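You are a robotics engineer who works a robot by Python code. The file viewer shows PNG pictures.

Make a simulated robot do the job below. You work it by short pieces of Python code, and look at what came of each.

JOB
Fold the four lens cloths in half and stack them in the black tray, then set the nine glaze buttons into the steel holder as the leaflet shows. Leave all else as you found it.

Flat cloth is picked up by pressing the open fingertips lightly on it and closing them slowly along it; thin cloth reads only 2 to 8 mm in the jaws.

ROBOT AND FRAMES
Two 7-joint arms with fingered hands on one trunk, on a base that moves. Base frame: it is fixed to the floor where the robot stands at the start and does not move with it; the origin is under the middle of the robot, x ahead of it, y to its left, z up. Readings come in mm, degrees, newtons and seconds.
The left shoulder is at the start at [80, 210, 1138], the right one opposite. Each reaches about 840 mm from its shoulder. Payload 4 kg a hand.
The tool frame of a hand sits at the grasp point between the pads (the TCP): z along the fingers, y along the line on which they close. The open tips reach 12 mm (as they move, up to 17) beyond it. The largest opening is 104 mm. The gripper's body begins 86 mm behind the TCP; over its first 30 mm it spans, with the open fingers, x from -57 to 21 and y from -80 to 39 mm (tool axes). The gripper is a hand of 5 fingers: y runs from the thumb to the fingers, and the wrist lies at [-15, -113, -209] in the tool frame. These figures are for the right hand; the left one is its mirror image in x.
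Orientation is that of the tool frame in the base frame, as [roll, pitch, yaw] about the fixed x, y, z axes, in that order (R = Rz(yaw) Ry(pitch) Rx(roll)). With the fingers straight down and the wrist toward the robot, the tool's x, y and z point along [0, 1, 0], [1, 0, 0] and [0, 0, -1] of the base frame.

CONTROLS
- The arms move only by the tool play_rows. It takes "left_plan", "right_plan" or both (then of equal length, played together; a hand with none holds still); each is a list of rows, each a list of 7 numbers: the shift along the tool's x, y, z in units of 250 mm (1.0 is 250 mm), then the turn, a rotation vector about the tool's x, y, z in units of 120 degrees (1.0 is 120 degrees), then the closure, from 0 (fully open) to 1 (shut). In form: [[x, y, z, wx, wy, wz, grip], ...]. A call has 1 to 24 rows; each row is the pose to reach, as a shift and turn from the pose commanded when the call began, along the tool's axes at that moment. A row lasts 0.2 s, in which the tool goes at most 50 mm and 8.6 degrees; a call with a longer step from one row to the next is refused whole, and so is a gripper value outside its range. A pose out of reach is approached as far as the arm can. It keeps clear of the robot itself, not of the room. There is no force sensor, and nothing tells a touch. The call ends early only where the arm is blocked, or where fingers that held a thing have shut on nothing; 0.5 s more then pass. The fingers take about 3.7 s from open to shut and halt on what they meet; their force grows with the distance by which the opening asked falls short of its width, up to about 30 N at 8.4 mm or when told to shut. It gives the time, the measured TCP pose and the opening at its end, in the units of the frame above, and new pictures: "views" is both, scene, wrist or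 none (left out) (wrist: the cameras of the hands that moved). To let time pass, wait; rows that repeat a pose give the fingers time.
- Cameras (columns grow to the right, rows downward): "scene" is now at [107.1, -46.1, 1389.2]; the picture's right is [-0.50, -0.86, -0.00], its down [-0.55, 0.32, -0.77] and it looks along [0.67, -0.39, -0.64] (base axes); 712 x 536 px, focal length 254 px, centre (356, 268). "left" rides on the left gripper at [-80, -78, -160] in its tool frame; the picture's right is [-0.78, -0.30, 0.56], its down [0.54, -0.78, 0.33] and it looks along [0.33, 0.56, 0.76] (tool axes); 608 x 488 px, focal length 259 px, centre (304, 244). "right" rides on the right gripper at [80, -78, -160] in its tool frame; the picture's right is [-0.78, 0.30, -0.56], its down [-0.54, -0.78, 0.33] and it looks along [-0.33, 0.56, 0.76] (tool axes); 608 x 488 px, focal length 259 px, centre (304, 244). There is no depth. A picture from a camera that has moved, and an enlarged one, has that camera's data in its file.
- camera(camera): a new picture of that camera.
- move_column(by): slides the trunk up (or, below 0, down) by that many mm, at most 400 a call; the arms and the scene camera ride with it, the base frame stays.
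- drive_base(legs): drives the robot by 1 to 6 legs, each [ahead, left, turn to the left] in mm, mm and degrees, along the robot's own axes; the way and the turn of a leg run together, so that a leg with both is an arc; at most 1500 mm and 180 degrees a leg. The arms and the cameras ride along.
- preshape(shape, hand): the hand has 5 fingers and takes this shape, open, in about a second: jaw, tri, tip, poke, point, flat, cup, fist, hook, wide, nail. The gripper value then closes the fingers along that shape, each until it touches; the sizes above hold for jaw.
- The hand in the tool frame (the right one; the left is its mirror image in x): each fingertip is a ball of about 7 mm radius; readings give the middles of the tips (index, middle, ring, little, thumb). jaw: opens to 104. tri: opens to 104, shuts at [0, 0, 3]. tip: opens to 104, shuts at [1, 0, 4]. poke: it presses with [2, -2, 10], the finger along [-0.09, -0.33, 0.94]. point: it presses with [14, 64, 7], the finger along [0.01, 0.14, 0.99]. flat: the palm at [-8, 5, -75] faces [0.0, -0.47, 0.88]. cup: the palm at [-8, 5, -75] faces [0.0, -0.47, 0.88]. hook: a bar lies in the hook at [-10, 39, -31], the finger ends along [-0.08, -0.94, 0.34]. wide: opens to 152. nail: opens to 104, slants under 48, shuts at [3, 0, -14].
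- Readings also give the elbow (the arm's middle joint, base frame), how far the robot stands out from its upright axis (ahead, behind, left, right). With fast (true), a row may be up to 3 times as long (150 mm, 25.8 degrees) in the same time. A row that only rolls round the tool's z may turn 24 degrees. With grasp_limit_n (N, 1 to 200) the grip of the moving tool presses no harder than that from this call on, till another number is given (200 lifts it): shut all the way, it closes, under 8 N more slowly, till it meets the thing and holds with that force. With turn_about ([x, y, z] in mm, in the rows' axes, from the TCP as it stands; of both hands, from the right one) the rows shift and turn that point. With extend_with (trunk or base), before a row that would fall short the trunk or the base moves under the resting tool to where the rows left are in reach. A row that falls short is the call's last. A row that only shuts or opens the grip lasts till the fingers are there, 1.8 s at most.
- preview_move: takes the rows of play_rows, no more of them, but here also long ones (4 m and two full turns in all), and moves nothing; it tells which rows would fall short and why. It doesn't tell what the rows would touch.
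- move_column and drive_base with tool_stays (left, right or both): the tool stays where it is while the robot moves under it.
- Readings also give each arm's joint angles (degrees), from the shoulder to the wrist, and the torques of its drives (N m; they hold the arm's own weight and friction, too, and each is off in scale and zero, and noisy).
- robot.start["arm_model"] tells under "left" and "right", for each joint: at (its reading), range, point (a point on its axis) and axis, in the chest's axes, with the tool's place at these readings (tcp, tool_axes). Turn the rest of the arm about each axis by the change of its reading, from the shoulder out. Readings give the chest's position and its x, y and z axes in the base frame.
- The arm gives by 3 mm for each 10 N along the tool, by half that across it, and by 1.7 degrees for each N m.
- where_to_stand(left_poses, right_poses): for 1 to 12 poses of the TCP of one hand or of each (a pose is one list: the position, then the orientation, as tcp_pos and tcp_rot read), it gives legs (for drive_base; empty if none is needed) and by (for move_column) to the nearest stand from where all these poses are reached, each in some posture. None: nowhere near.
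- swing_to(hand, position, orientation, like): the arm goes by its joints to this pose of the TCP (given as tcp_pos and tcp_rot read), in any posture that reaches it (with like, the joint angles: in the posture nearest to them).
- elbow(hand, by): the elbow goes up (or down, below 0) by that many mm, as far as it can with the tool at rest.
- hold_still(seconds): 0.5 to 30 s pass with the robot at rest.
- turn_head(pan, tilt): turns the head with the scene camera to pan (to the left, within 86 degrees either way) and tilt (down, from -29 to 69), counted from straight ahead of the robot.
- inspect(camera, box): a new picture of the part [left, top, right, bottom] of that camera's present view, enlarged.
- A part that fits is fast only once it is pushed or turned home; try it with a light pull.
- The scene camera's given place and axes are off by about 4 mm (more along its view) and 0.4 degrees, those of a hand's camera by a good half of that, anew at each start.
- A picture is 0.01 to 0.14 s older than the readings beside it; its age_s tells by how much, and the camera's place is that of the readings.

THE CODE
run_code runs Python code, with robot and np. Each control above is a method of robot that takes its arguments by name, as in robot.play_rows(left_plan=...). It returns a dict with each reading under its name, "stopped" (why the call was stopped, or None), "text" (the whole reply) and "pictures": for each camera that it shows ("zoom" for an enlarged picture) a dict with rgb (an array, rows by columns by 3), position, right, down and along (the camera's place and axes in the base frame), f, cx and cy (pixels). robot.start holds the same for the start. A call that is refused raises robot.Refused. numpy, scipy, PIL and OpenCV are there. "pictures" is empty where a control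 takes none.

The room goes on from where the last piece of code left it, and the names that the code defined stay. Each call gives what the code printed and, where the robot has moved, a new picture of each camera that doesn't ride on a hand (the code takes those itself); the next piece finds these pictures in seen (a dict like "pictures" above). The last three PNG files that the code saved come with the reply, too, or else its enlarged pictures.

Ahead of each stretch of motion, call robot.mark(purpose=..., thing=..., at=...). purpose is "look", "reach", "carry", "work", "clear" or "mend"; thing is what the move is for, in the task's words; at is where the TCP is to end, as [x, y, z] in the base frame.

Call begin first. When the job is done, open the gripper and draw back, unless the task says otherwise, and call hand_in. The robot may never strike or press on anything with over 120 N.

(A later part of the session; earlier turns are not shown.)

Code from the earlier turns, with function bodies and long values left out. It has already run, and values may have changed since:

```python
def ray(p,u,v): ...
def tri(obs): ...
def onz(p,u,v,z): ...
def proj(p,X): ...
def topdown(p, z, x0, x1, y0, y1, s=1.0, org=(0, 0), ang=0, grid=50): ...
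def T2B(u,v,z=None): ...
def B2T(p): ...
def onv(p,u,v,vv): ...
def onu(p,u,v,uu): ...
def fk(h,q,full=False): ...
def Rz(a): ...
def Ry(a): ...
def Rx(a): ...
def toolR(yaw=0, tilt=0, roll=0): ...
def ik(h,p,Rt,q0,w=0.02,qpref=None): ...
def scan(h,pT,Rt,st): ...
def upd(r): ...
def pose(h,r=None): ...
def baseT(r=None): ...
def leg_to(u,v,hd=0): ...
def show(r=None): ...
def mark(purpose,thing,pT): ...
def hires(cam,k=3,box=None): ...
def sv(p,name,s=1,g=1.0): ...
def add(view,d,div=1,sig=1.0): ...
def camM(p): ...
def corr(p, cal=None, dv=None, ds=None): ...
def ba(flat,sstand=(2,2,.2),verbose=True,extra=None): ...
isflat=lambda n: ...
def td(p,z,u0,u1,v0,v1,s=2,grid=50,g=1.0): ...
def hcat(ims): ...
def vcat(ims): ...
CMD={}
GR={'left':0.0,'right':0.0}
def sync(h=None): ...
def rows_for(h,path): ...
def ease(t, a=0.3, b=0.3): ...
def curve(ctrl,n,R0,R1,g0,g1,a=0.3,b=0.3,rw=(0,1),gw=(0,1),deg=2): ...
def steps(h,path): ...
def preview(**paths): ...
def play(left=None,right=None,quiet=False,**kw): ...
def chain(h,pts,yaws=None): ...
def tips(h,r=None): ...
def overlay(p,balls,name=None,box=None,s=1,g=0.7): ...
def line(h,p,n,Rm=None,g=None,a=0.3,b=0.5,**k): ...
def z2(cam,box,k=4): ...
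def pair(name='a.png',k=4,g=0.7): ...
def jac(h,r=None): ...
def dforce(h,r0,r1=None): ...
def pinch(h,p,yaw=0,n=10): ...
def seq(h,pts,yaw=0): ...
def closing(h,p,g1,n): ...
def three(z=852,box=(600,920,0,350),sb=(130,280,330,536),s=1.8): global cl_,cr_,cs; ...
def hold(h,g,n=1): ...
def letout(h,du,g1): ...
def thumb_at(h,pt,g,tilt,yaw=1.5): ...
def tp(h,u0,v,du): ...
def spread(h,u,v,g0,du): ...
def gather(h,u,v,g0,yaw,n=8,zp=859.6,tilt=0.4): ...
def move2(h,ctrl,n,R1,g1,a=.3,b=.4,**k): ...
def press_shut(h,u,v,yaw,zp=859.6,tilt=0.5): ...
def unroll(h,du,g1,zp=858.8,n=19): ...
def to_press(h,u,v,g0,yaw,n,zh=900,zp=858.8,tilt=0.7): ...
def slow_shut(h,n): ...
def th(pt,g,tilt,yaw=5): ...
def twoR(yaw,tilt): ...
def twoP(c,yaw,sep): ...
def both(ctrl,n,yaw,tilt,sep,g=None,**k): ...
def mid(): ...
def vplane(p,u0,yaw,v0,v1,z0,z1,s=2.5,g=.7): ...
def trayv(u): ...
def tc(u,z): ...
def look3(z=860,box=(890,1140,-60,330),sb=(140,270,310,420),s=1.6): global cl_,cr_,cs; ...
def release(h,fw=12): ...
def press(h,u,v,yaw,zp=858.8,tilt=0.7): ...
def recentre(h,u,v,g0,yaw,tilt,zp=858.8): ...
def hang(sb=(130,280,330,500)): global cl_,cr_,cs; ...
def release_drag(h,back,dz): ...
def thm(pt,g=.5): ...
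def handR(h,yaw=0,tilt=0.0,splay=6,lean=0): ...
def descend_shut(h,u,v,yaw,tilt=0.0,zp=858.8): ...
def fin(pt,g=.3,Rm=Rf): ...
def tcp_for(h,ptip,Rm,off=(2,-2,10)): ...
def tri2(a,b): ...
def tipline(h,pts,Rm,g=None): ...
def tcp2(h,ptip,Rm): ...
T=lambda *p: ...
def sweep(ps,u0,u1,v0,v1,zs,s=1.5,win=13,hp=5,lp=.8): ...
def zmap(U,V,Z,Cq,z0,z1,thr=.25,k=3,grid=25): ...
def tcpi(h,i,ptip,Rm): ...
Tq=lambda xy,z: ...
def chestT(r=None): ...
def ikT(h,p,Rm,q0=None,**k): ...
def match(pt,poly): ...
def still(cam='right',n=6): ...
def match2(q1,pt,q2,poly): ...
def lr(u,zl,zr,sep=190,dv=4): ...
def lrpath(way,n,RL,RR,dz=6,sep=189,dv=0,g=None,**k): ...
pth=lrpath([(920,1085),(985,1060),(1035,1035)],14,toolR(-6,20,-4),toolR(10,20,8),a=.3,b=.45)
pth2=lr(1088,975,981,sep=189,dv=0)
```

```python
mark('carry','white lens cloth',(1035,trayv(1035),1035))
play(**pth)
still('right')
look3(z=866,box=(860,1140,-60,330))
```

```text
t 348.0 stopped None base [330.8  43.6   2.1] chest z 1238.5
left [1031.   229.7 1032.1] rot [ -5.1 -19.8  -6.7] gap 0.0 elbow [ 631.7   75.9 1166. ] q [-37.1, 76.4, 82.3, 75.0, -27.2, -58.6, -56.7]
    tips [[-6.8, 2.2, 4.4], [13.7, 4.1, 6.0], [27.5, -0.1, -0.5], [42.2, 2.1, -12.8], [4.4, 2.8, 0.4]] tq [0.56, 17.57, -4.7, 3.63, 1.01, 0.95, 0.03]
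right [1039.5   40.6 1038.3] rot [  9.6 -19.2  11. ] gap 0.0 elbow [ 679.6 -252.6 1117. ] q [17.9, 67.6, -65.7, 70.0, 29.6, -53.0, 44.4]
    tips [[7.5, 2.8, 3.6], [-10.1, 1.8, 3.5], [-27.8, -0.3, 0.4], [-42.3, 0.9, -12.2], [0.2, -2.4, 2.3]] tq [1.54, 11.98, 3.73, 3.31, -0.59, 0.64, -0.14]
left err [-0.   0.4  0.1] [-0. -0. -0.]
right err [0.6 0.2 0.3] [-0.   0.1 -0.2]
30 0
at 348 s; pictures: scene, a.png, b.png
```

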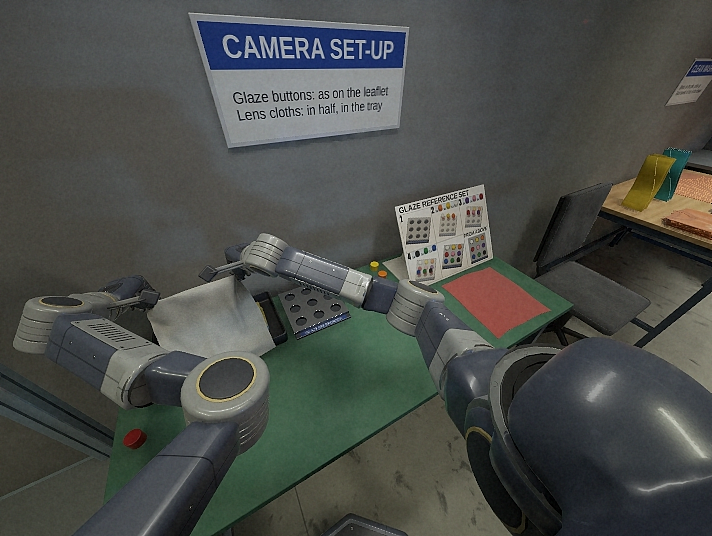

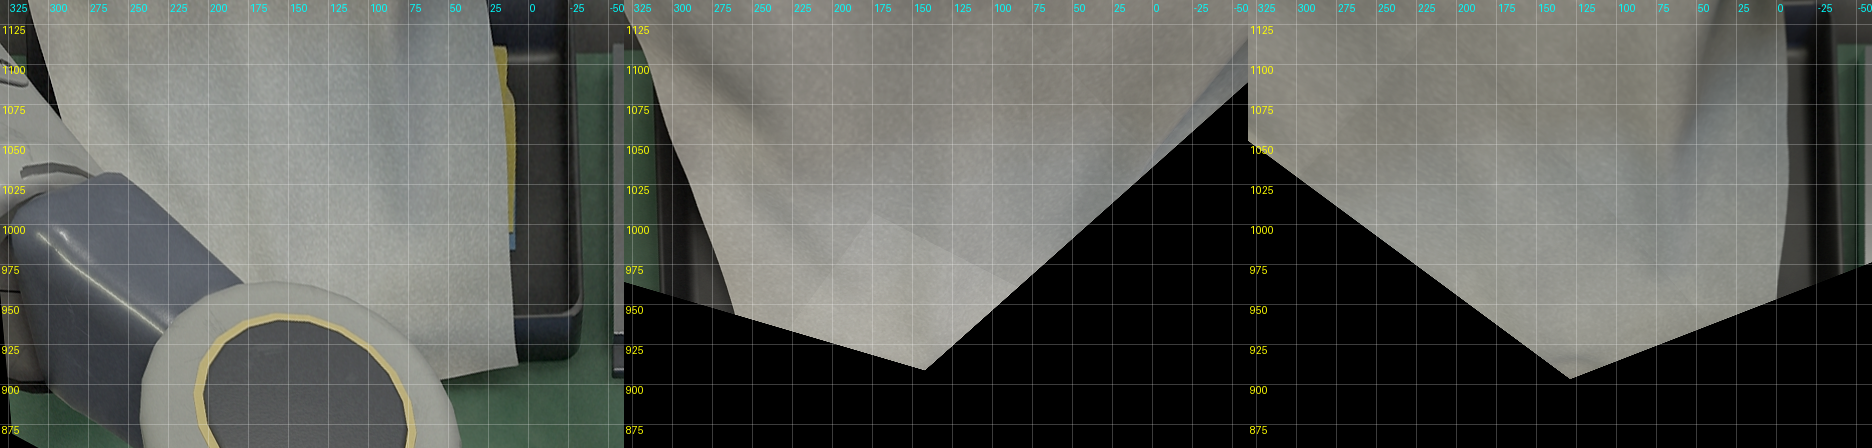

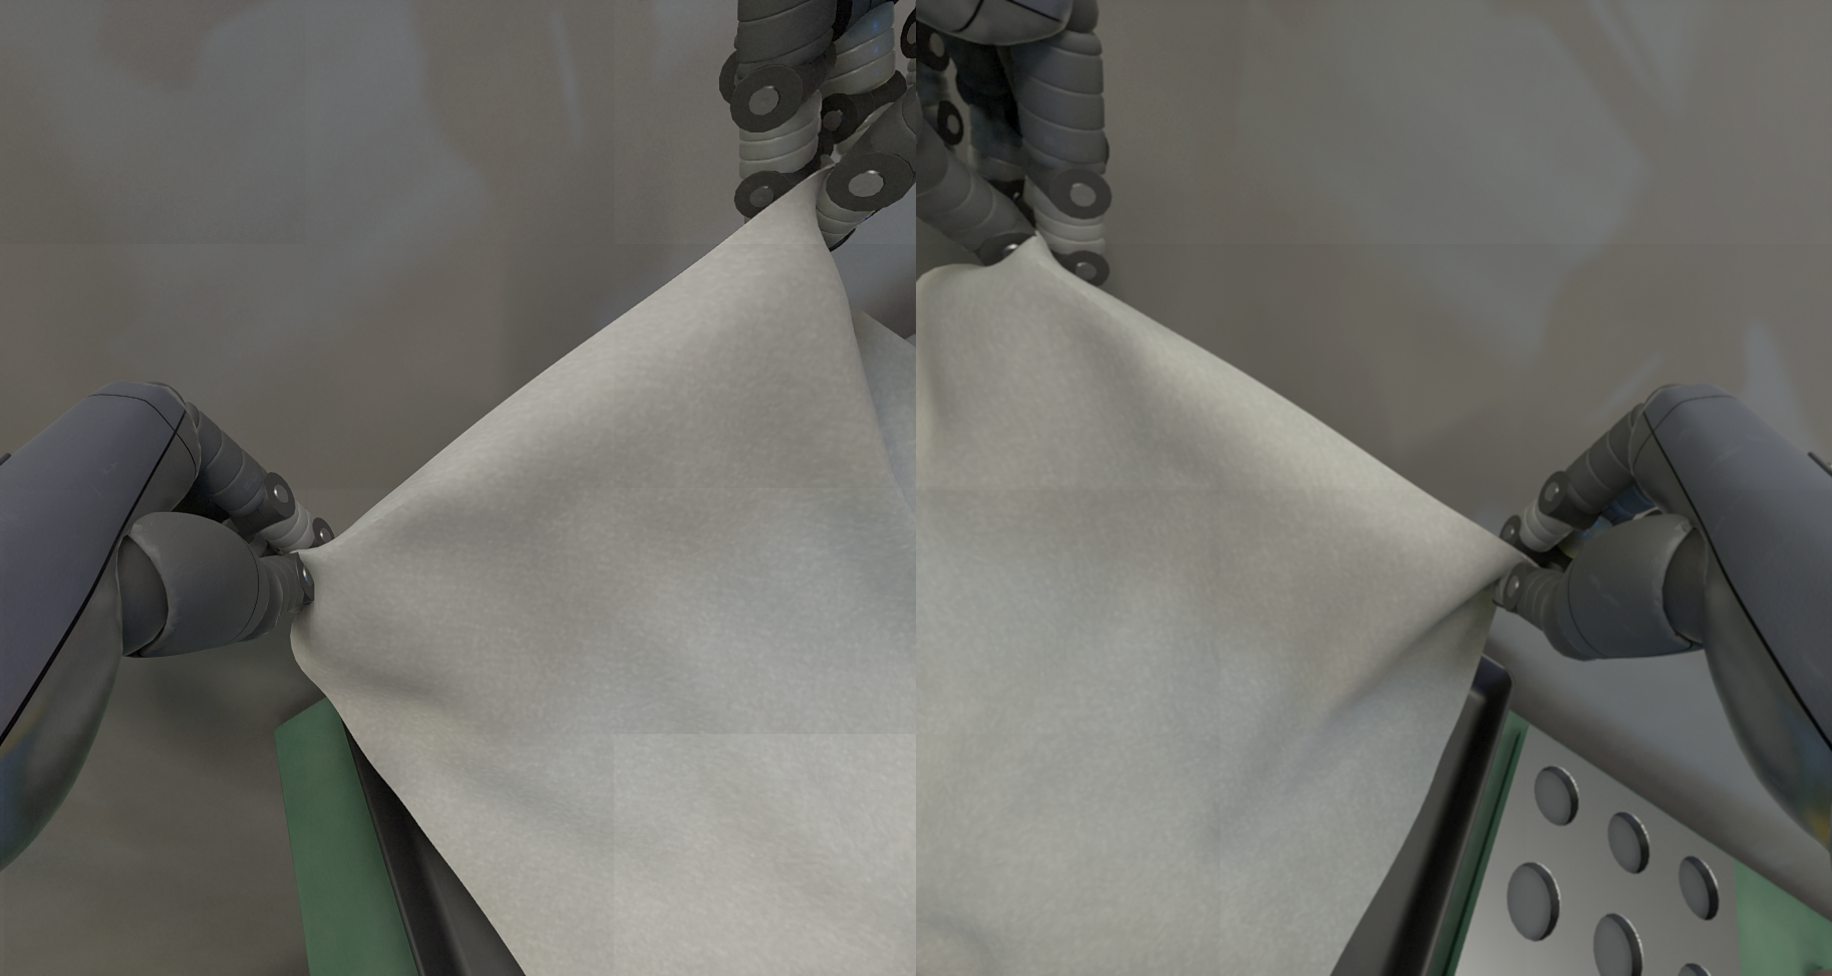

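```python
pth=lrpath([(1052,1031),(1068,1028)],8,toolR(-6,10,-4),toolR(10,10,8),a=.3,b=.45)
r=preview(**pth)
if 'every row' in r['text']:
    mark('carry','white lens cloth',(1068,trayv(1068),1028))
    play(**pth)
    still('right')
    look3(z=880,box=(860,1140,-60,330))
```

```text
{'left': array([5.6, 1.5]), 'right': array([5.6, 1.5])} every row is in reach
left fingertips at the last pose, as now bent (base frame): [[1072.0, -186.0, 1023.0], [1084.0, -169.0, 1020.0], [1086.0, -155.0, 1024.0], [1094.0, -140.0, 1036.0], [1078.0, -177.0, 1025.0]]
right fingertips at the last pose, as now bent (base frame): [[1017.0, -352.0, 1028.0], [1012.0, -368.0, 1026.0], [1007.0, -385.0, 1027.0], [1003.0, -401.0, 1037.0], [1010.0, -357.0, 1028.0]]
t 350.1 stopped None base [330.8  43.6   2.1] chest z 1238.7
left [1064.   231.1 1025.7] rot [ -4.4 -10.1  -6.4] gap 0.0 elbow [ 662.8  114.1 1188. ] q [-27.7, 81.0, 79.2, 56.0, -42.9, -58.2, -43.0]
    tips [[-6.8, 2.2, 4.4], [13.7, 4.1, 6.0], [27.5, -0.1, -0.5], [42.2, 2.1, -12.8], [3.9, 4.3, 1.2]] tq [0.85, 20.81, -3.98, 2.92, 0.71, 0.95, 0.05]
right [1072.5   41.6 1031.2] rot [ 8.8 -9.4 10.7] gap 0.0 elbow [ 702.7 -213.3 1152. ] q [9.2, 75.0, -61.8, 49.7, 44.0, -55.0, 31.7]
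    tips [[7.5, 2.8, 3.6], [-10.1, 1.8, 3.5], [-27.8, -0.3, 0.4], [-42.3, 0.9, -12.2], [0.2, -2.4, 2.3]] tq [1.04, 14.17, 2.62, 3.28, -0.42, 0.67, -0.11]
left err [-0.1  0.4  0.7] [ 0.1 -0.3 -0.1]
right err [ 0.6 -0.2  0.2] [-0.1 -0.1 -0. ]
614 751 18056 0
at 351 s; pictures: scene, a.png, b.png
```

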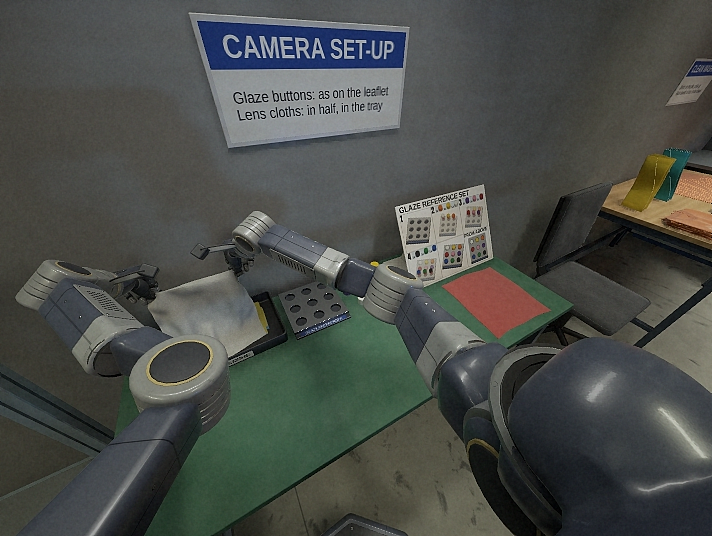

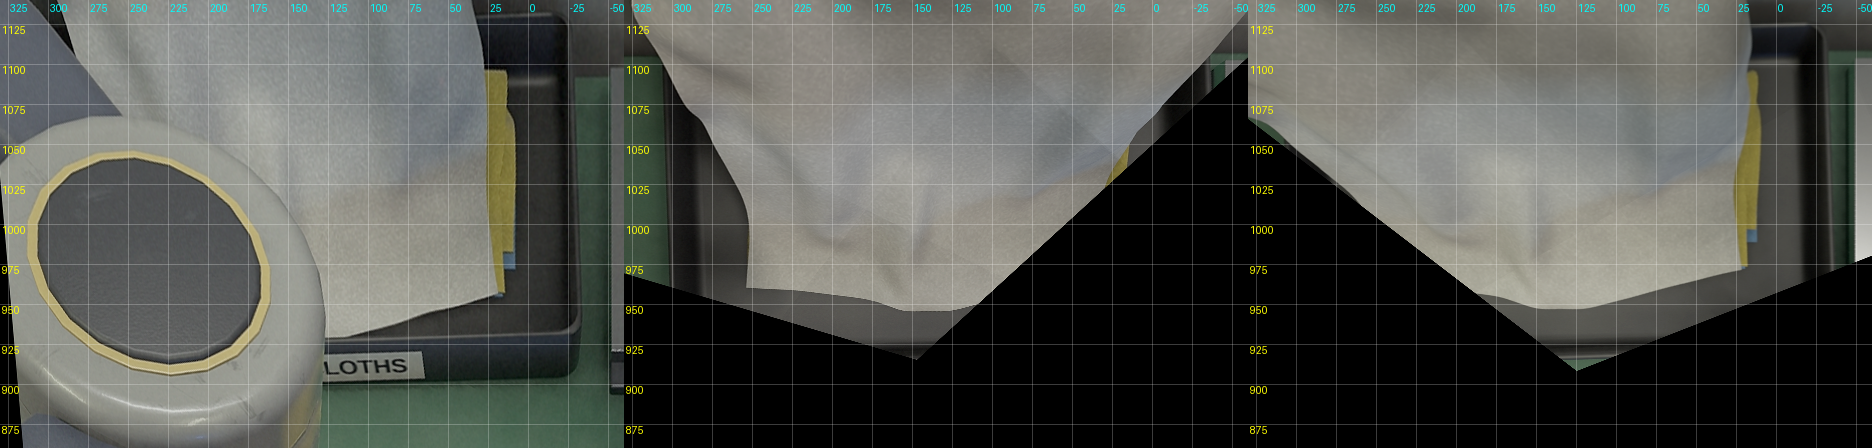

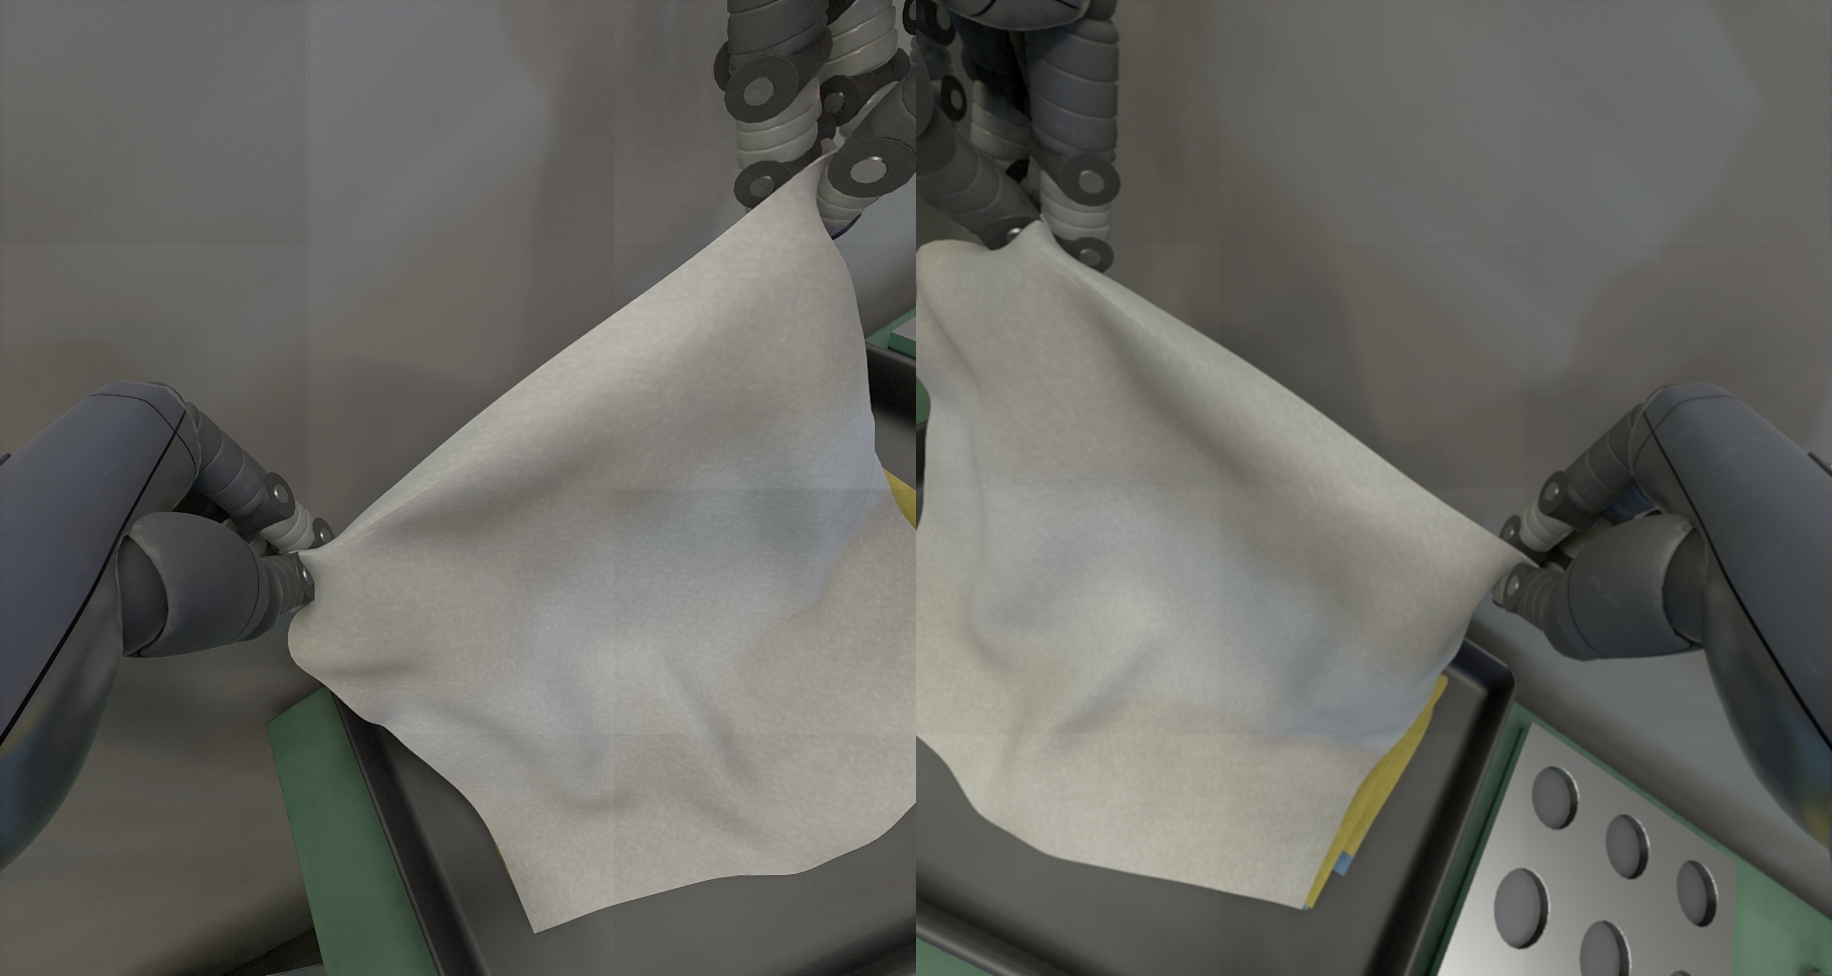

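```python
pth=lrpath([(1078,1000,5),(1076,958,4),(1042,920,2),(1010,900,0)],18,toolR(-5,16,-4),toolR(9,16,6),a=.2,b=.35,rw=(.3,1))
r=preview(**pth)
print(np.array([p[0] for p in pth['left']]))
if 'every row' in r['text']:
    mark('work','white lens cloth',(1010,trayv(1010),900))
    play(**pth)
    still('right')
    look3(z=870,box=(900,1140,-60,330))
```

```text
{'left': array([10.5,  0.6]), 'right': array([10.8,  0.6])} every row is in reach
left fingertips at the last pose, as now bent (base frame): [[1018.0, -168.0, 898.0], [1030.0, -150.0, 895.0], [1032.0, -136.0, 899.0], [1038.0, -120.0, 911.0], [1024.0, -158.0, 901.0]]
right fingertips at the last pose, as now bent (base frame): [[963.0, -333.0, 898.0], [957.0, -349.0, 895.0], [952.0, -366.0, 897.0], [946.0, -381.0, 908.0], [955.0, -338.0, 897.0]]
[[1065.2  230.7 1021.7]
 [1067.4  230.8 1015.1]
 [1069.8  230.9 1006. ]
 [1071.9  231.   995.8]
 [1073.   231.   985.4]
 [1072.9  231.   974.9]
 [1071.   231.   964.6]
 [1067.2  230.8  954.9]
 [1061.8  230.6  945.9]
 [1055.3  230.3  937.7]
 [1047.9  230.   930.3]
 [1040.   229.7  923.4]
 [1031.9  229.3  917.1]
 [1024.2  229.   911.5]
 [1017.3  228.7  907. ]
 [1011.8  228.5  903.5]
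 [1007.9  228.3  901.1]
 [1006.   228.2  900. ]]
t 354.7 stopped None base [330.8  43.6   2.1] chest z 1239.3
left [1006.1  227.9  900.4] rot [ -4.6 -15.9  -5.7] gap 0.0 elbow [ 608.1   83.8 1105. ] q [-38.6, 63.3, 89.6, 70.5, -16.4, -49.6, -62.0]
    tips [[-6.8, 2.2, 4.4], [13.7, 4.1, 6.0], [27.5, -0.1, -0.5], [42.2, 2.1, -12.8], [4.0, 2.4, 1.7]] tq [0.62, 16.81, -4.07, 4.62, 0.92, 0.65, 0.04]
right [1014.4   38.6  899.4] rot [  7.1 -15.3   9.5] gap 0.0 elbow [ 647.3 -241.8 1059. ] q [17.2, 54.4, -71.1, 64.8, 16.8, -45.1, 50.5]
    tips [[7.5, 2.8, 3.6], [-10.1, 1.8, 3.5], [-27.8, -0.3, 0.4], [-42.3, 0.9, -12.2], [0.2, -2.4, 2.3]] tq [0.78, 11.82, 3.13, 4.19, -0.44, 0.49, -0.15]
left err [ 0.1 -0.4  0.4] [ 0.1 -0.1 -0.2]
right err [ 0.5 -0.8 -0.6] [-0.1  0.2 -0.2]
32 0
at 355 s; pictures: scene, a.png, b.png
```

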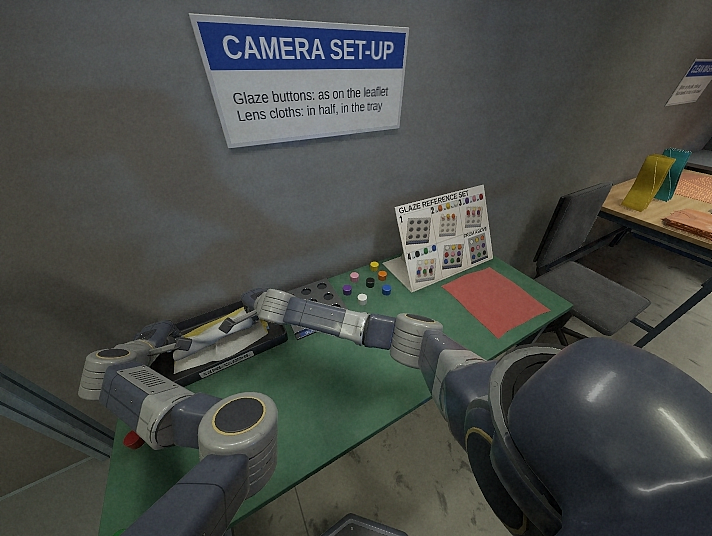

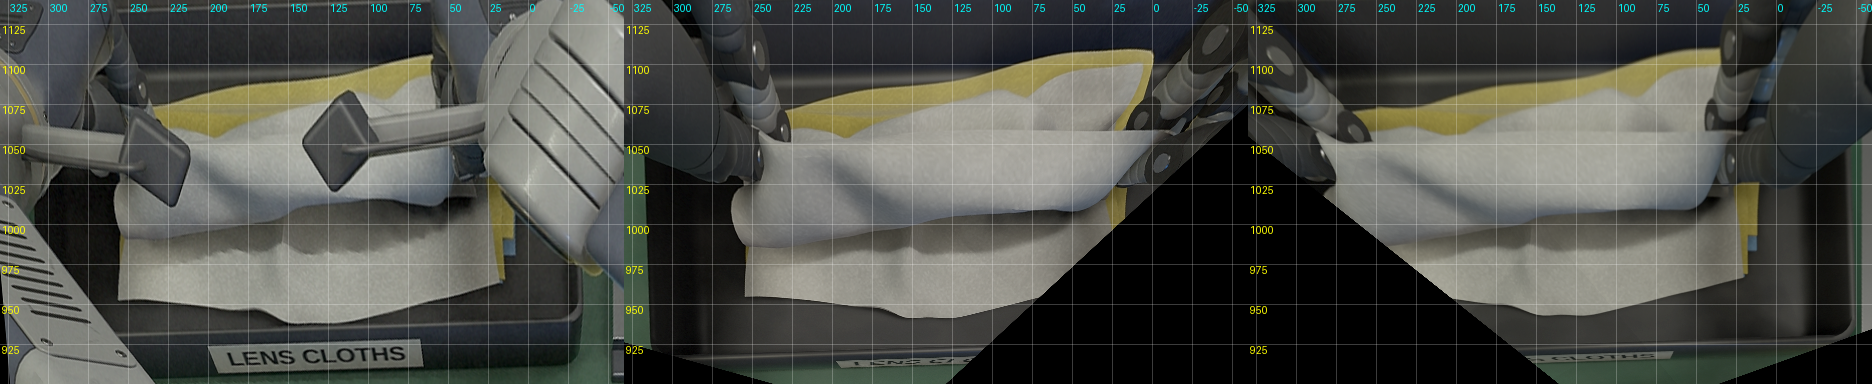

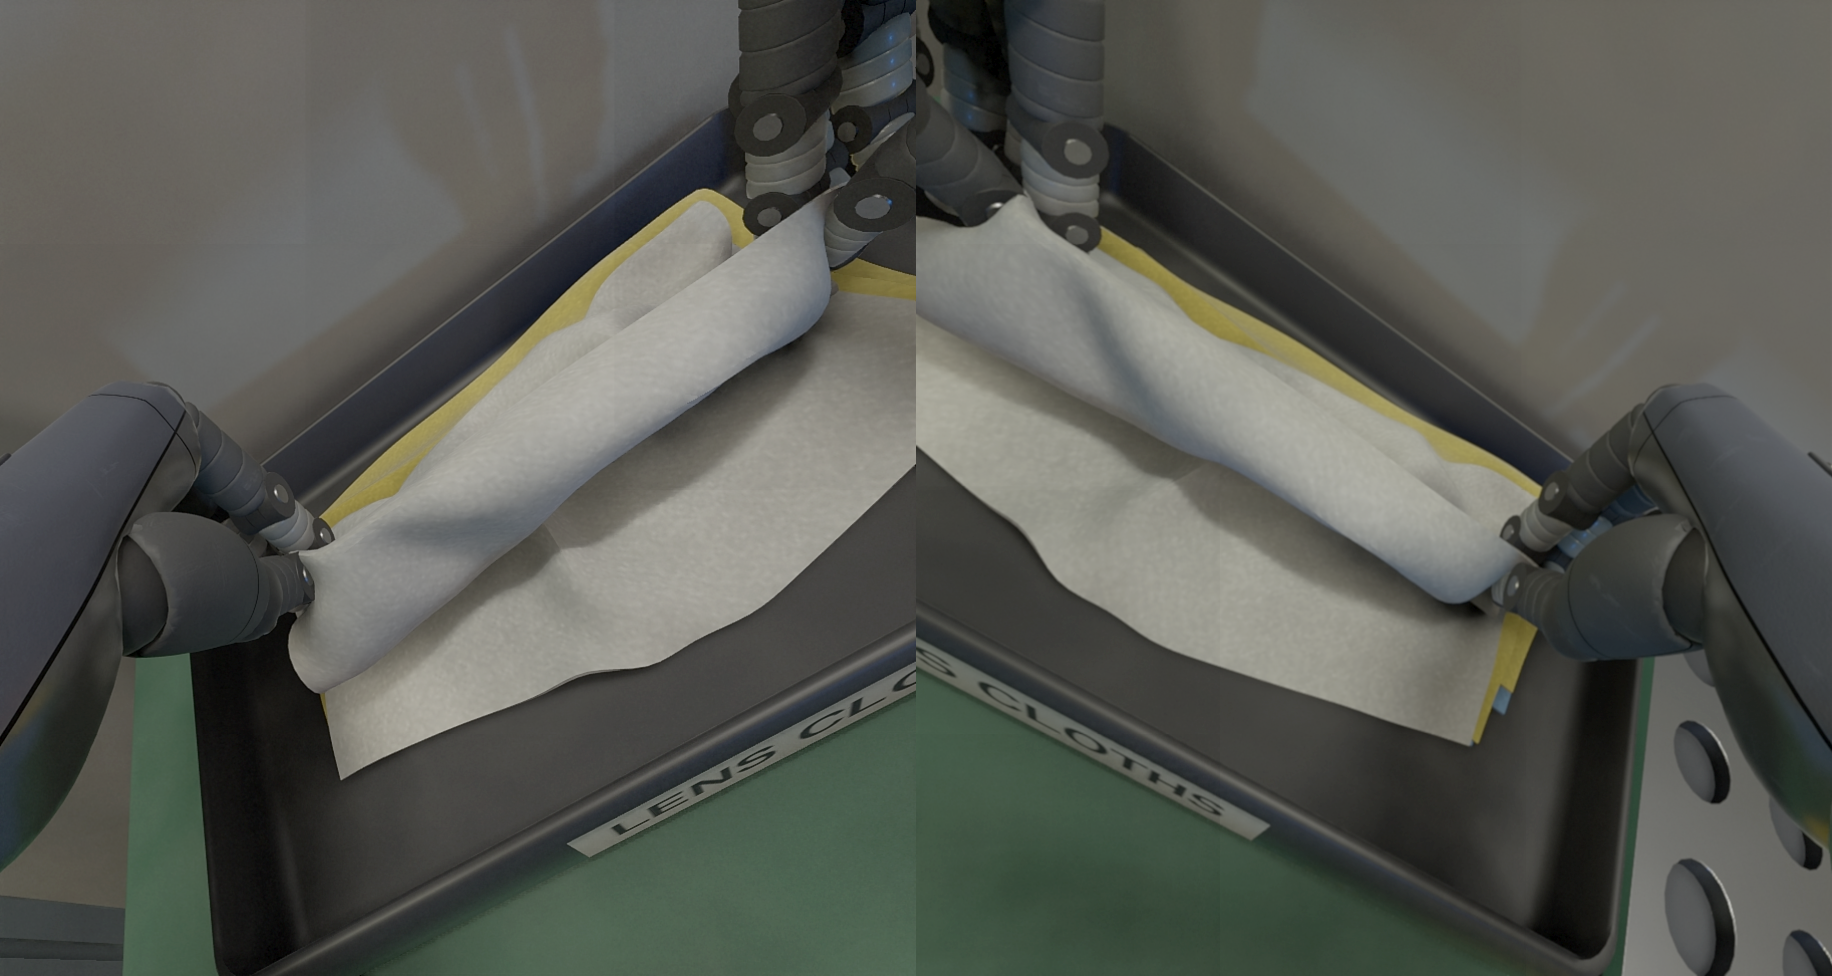

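```python
cs=hires('scene',6,(140,290,290,390))
sv(cs,'a.png',g=.7)
cr6=hires('right',5,(0,60,200,260));cl6=hires('left',5,(270,220,470,420))
hcat([overlay(cl6,[]),overlay(cr6,[])]).save('b.png')
for a,b in [((578,335),(1300,372)),((612,316),(1422,432)),((588,316),(1447,466)),((522,365),(1225,340)),((395,497),(1170,285))]:
    print(tri2(a,b))
```

```text
(array([983.8, 126.1, 947.7]), [0.5, 0.5])
(array([1023.1,   97.9,  917.4]), [4.6, 4.6])
(array([1063.5,   84. ,  882.6]), [0.4, 0.4])
(array([977.6, 141.2, 951.5]), [2.4, 2.4])
(array([1011.9,  186.6,  914.9]), [3.9, 3.9])
at 355 s; pictures: a.png, b.png
```

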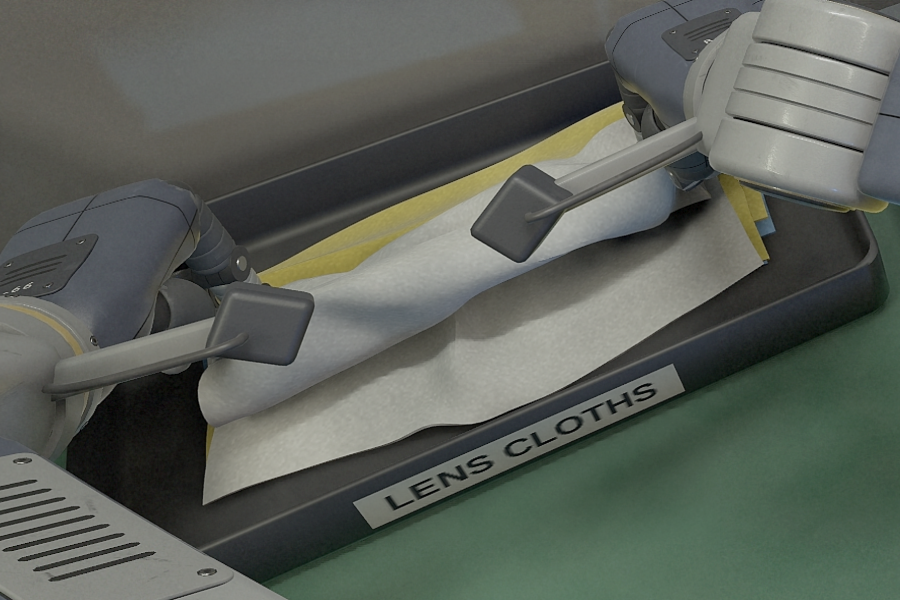

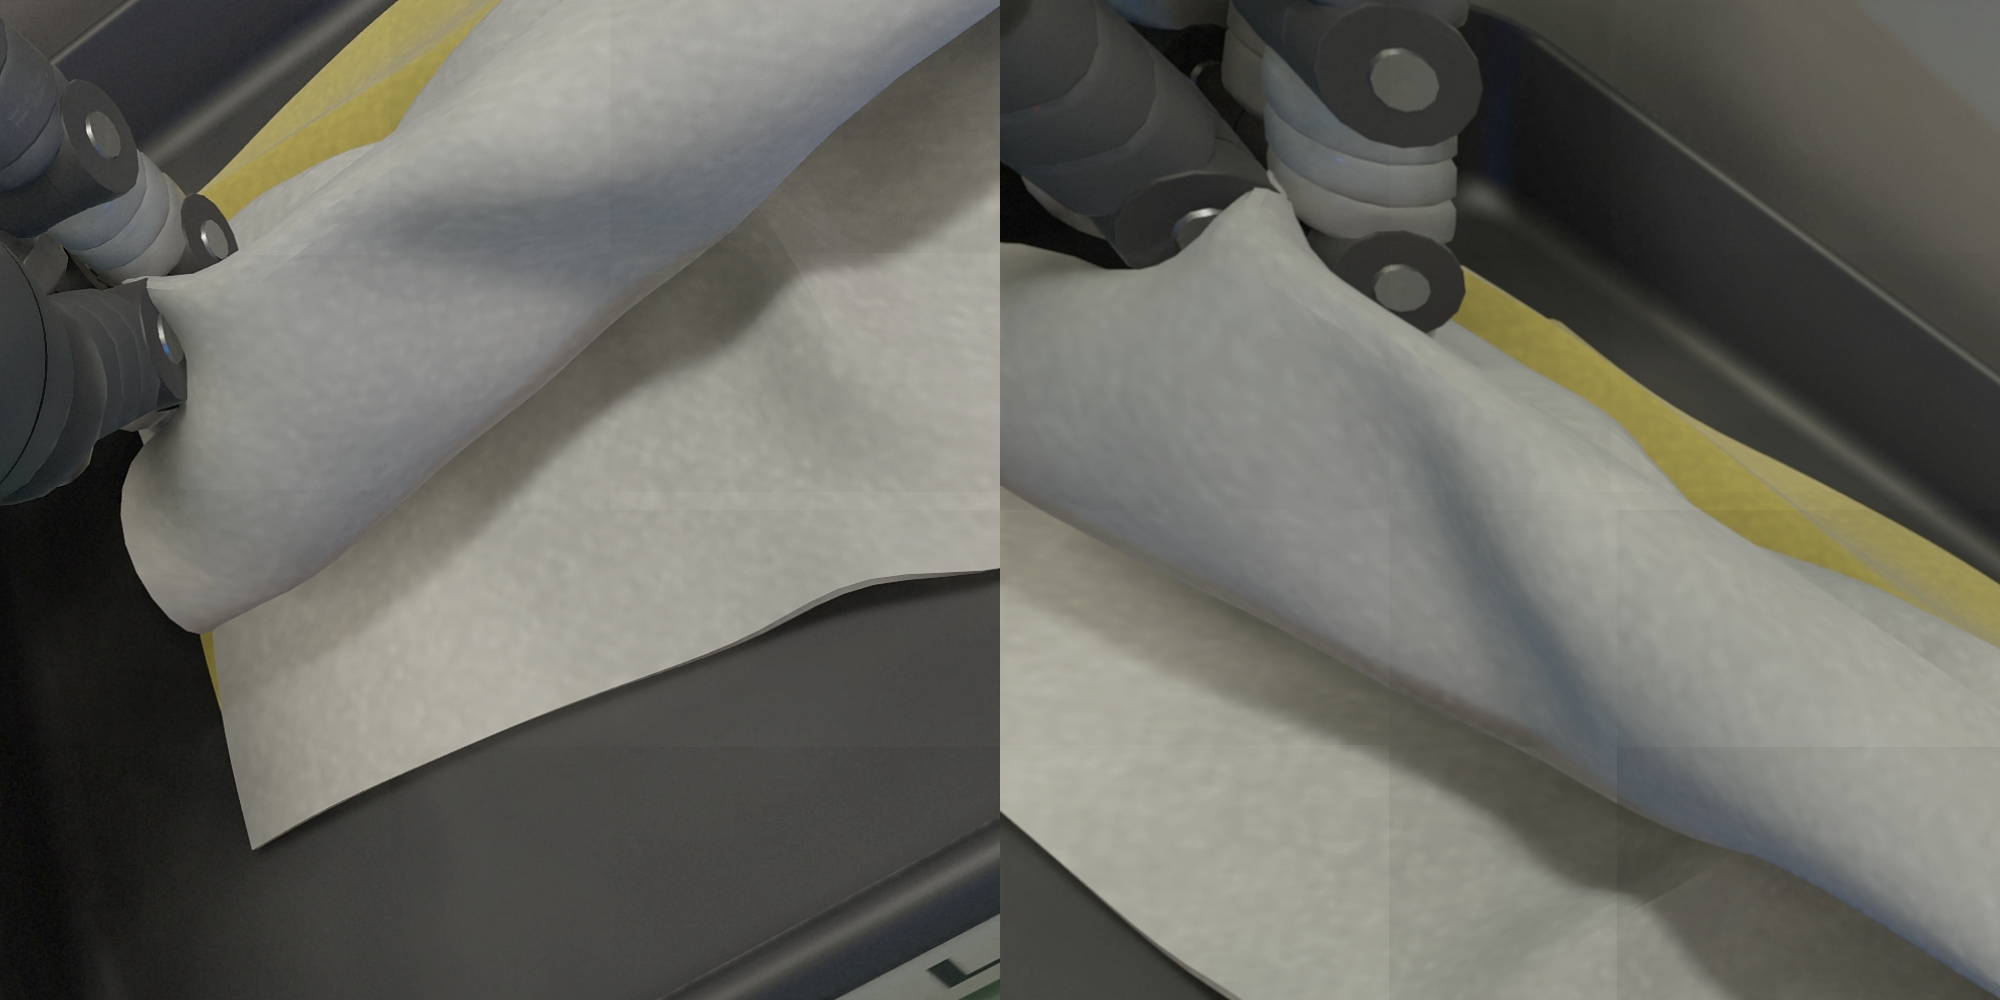

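```python
def pair(ul,zl,ur,zr,sep=188.5,vc=None):
    dv=np.sqrt(sep**2-(ul-ur)**2-(zl-zr)**2);c=trayv((ul+ur)/2) if vc is None else vc
    return np.array([ul,c+dv/2,zl]),np.array([ur,c-dv/2,zr])
def prpath(way,n,RL,RR,g=None,**k):
    L=[CMD['left'][0]];R_=[CMD['right'][0]]
    for w in way:
        a,b=pair(*w);L.append(a);R_.append(b)
    return dict(left=curve(L,n,CMD['left'][1],RL,GR['left'],GR['left'] if g is None else g,**k),right=curve(R_,n,CMD['right'][1],RR,GR['right'],GR['right'] if g is None else g,**k))
pth=prpath([(1015,945,1022,945),(1060,985,1062,985),(1100,982,1093,988),(1100,938,1092,966)],22,toolR(-5,26,-4),toolR(9,26,6),a=.2,b=.3,rw=(0,.6))
r=preview(**pth)
for a,b in zip(pth['left'],pth['right']): print(a[0],b[0],round(np.linalg.norm(a[0]-b[0]),1))
```

```text
{'left': array([9.5, 0.9]), 'right': array([7.8, 0.9])} every row is in reach
left fingertips at the last pose, as now bent (base frame): [[1107.0, -200.0, 937.0], [1119.0, -183.0, 934.0], [1120.0, -169.0, 937.0], [1124.0, -152.0, 949.0], [1112.0, -190.0, 939.0]]
right fingertips at the last pose, as now bent (base frame): [[1037.0, -357.0, 964.0], [1032.0, -373.0, 962.0], [1027.0, -391.0, 963.0], [1020.0, -405.0, 973.0], [1030.0, -363.0, 963.0]]
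[1006.6  228.2  902.8] [1014.4   39.4  902.3] 189.0
[1007.8  228.3  908.2] [1015.3   39.5  906.7] 188.9
[1009.8  228.3  915.6] [1016.6   39.6  912.9] 188.9
[1012.5  228.4  924.2] [1018.5   39.7  920. ] 188.8
[1015.8  228.5  933.1] [1020.7   39.8  927.5] 188.8
[1019.9  228.6  941.7] [1023.4   40.   934.8] 188.8
[1024.6  228.8  949.9] [1026.4   40.1  941.9] 188.8
[1030.3  229.   957.5] [1030.    40.3  948.8] 188.9
[1036.8  229.3  964.4] [1034.1   40.5  955.4] 189.0
[1044.1  229.6  970.4] [1038.8   40.7  961.6] 189.1
[1051.9  229.9  975.8] [1044.2   41.   967.2] 189.3
[1060.4  230.2  980.1] [1050.    41.2  972.4] 189.4
[1069.5  230.5  982.8] [1056.1   41.5  977.2] 189.6
[1078.9  230.9  983.6] [1062.6   41.8  981.4] 189.8
[1087.8  231.1  980.8] [1069.7   42.1  984.7] 189.9
[1093.9  231.2  973.6] [1077.2   42.5  986.5] 189.8
[1097.2  231.1  965.1] [1084.6   43.   985.6] 189.7
[1098.8  231.   956.8] [1089.6   43.5  981.1] 189.3
[1099.6  230.8  949.6] [1091.5   43.8  975.5] 188.9
[1099.9  230.7  943.9] [1092.    44.1  970.8] 188.7
[1100.   230.6  940. ] [1092.1   44.2  967.6] 188.6
[1100.   230.6  938. ] [1092.    44.3  966. ] 188.5
at 355 s; pictures: scene
```

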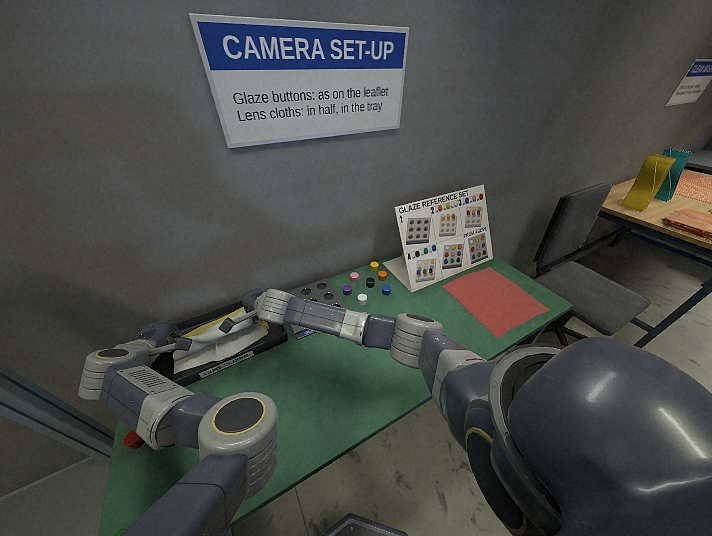

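```python
mark('mend','white lens cloth',(1096,trayv(1096),952))
play(**pth)
still('right')
look3(z=868,box=(900,1140,-60,330))
```

```text
t 360.4 stopped None base [330.8  43.6   2.1] chest z 1239.4
left [1099.2  230.7  939.4] rot [ -4.9 -25.9  -5.9] gap 0.0 elbow [ 649.  127. 1124.] q [-26.4, 67.7, 84.4, 50.1, -10.8, -37.0, -66.2]
    tips [[-6.8, 2.2, 4.4], [13.7, 4.1, 6.0], [27.5, -0.1, -0.5], [42.2, 2.1, -12.8], [4.0, 2.4, 1.7]] tq [0.4, 20.34, -3.33, 4.09, 0.8, 0.57, 0.1]
right [1092.9   43.9  966.1] rot [  7.7 -25.4  10. ] gap 0.0 elbow [ 678.3 -219.8 1097. ] q [11.0, 63.0, -67.6, 52.1, 15.9, -34.8, 51.3]
    tips [[7.5, 2.8, 3.6], [-10.1, 1.8, 3.5], [-27.8, -0.3, 0.4], [-42.3, 0.9, -12.2], [0.2, -2.4, 2.3]] tq [0.66, 13.45, 2.64, 3.56, -0.43, 0.63, -0.12]
left err [-0.8  0.1  1.4] [ 0.2 -0.1 -0. ]
right err [ 0.9 -0.4  0.1] [-0.2  0.1 -0.2]
71954 57173 0
at 360 s; pictures: scene, a.png, b.png
```

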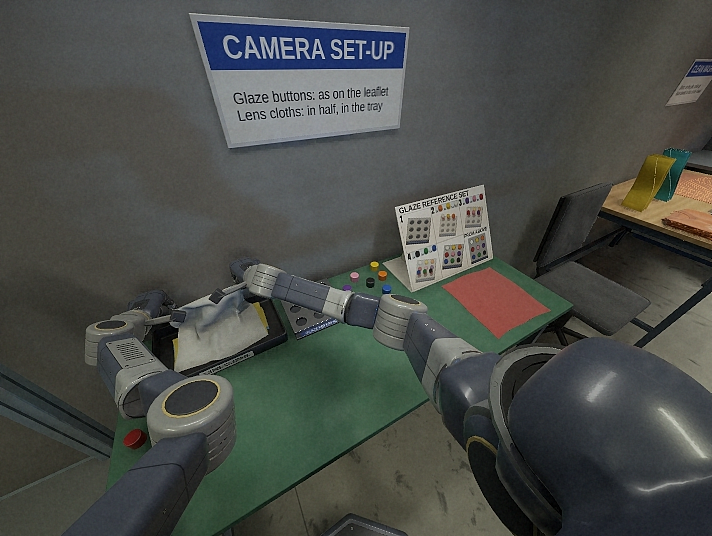

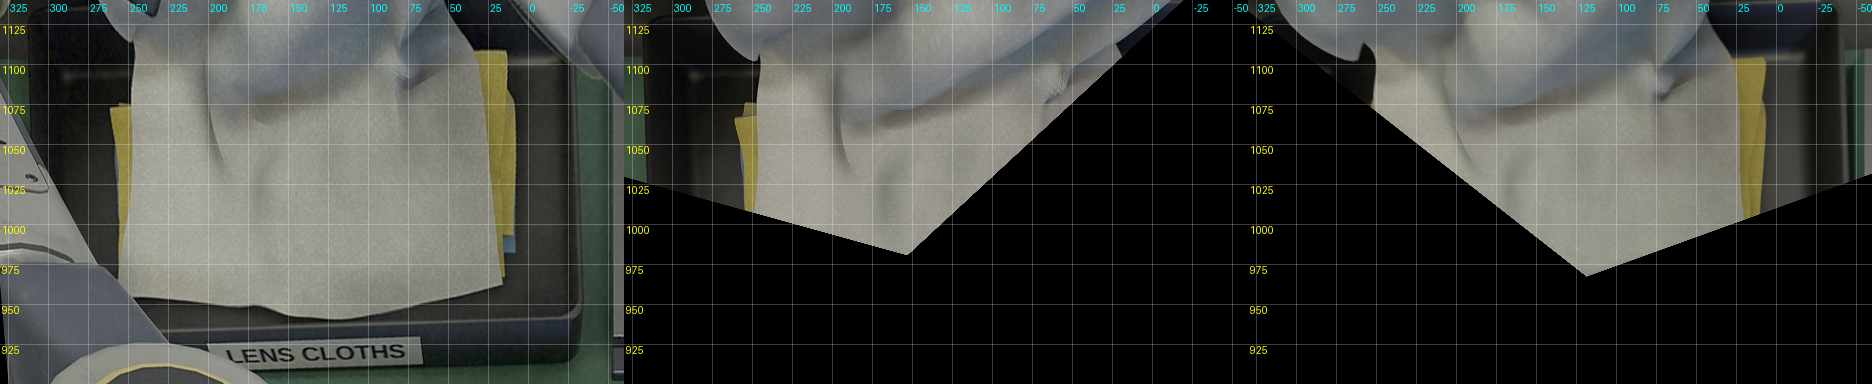

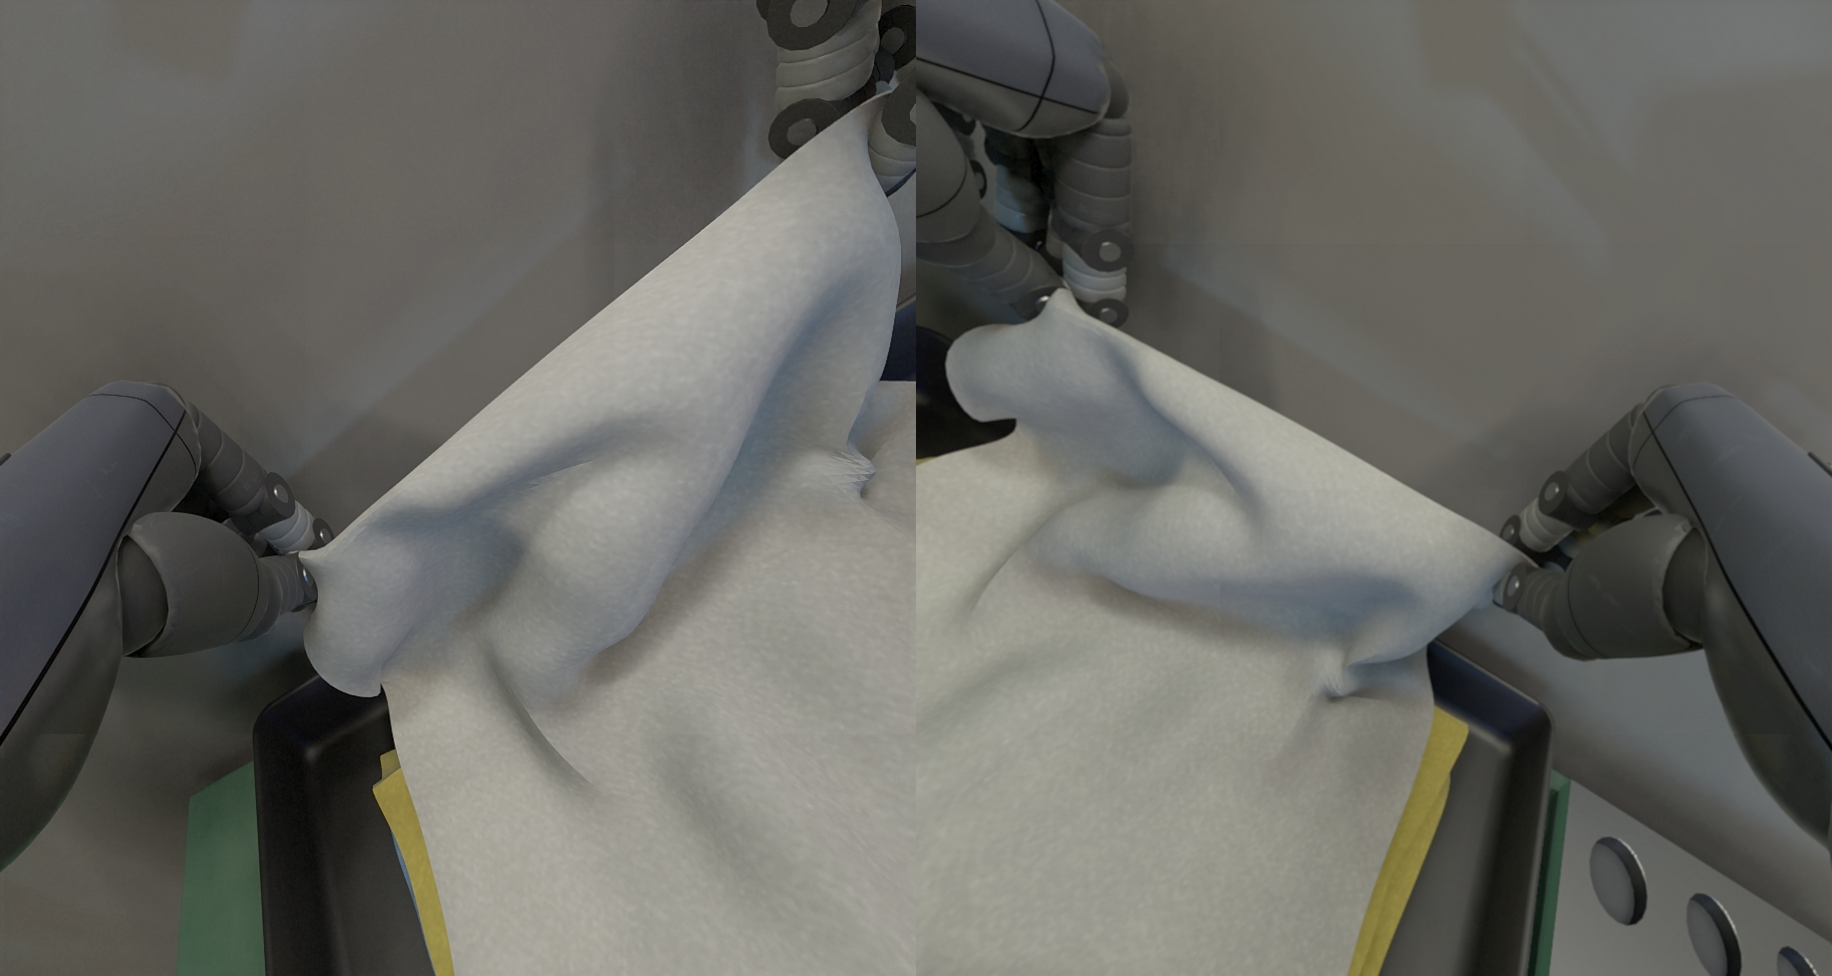

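```python
pth=prpath([(1060,948,1062,958),(1018,928,1026,930),(995,897,1005,897)],16,toolR(-5,24,-4),toolR(9,24,6),a=.25,b=.4)
r=preview(**pth)
print([round(np.linalg.norm(a[0]-b[0]),1) for a,b in zip(pth['left'],pth['right'])])
if 'every row' in r['text']:
    mark('work','white lens cloth',(1000,trayv(1000),897))
    play(**pth)
    still('right')
    look3(z=872,box=(900,1140,-60,330))
```

```text
{'left': array([9.7, 0.1]), 'right': array([9. , 0.1])} every row is in reach
left fingertips at the last pose, as now bent (base frame): [[1008.0, -164.0, 895.0], [1020.0, -147.0, 893.0], [1021.0, -133.0, 896.0], [1026.0, -116.0, 908.0], [1013.0, -154.0, 898.0]]
right fingertips at the last pose, as now bent (base frame): [[954.0, -329.0, 895.0], [950.0, -346.0, 893.0], [944.0, -363.0, 894.0], [937.0, -377.0, 904.0], [947.0, -335.0, 894.0]]
[np.float64(188.5), np.float64(188.4), np.float64(188.4), np.float64(188.4), np.float64(188.4), np.float64(188.5), np.float64(188.5), np.float64(188.5), np.float64(188.5), np.float64(188.5), np.float64(188.5), np.float64(188.5), np.float64(188.5), np.float64(188.5), np.float64(188.5), np.float64(188.5)]
t 364.1 stopped None base [330.8  43.6   2.1] chest z 1239.2
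left [994.8 227.5 897.7] rot [ -4.9 -24.2  -5.7] gap 0.0 elbow [ 580.3   78.1 1076. ] q [-43.5, 56.9, 91.2, 76.1, 1.1, -47.7, -70.6]
    tips [[-6.8, 2.2, 4.4], [13.7, 4.1, 6.0], [27.5, -0.1, -0.5], [42.2, 2.1, -12.8], [4.0, 2.4, 1.7]] tq [0.92, 15.79, -4.12, 5.3, 0.9, 0.58, 0.12]
right [1005.4   38.7  896.5] rot [  7.9 -23.5   9.7] gap 0.0 elbow [ 618.1 -247.  1030. ] q [20.6, 46.9, -71.3, 70.1, 0.4, -40.3, 57.8]
    tips [[7.5, 2.8, 3.6], [-10.1, 1.8, 3.5], [-27.8, -0.3, 0.4], [-42.3, 0.9, -12.2], [0.2, -2.4, 2.3]] tq [1.37, 10.31, 2.64, 4.84, -0.64, 0.58, -0.19]
left err [-0.2  0.   0.7] [ 0.  -0.4  0.1]
right err [ 0.4 -0.6 -0.5] [ 0.2  0.1 -0.3]
0
at 364 s; pictures: scene, a.png, b.png
```

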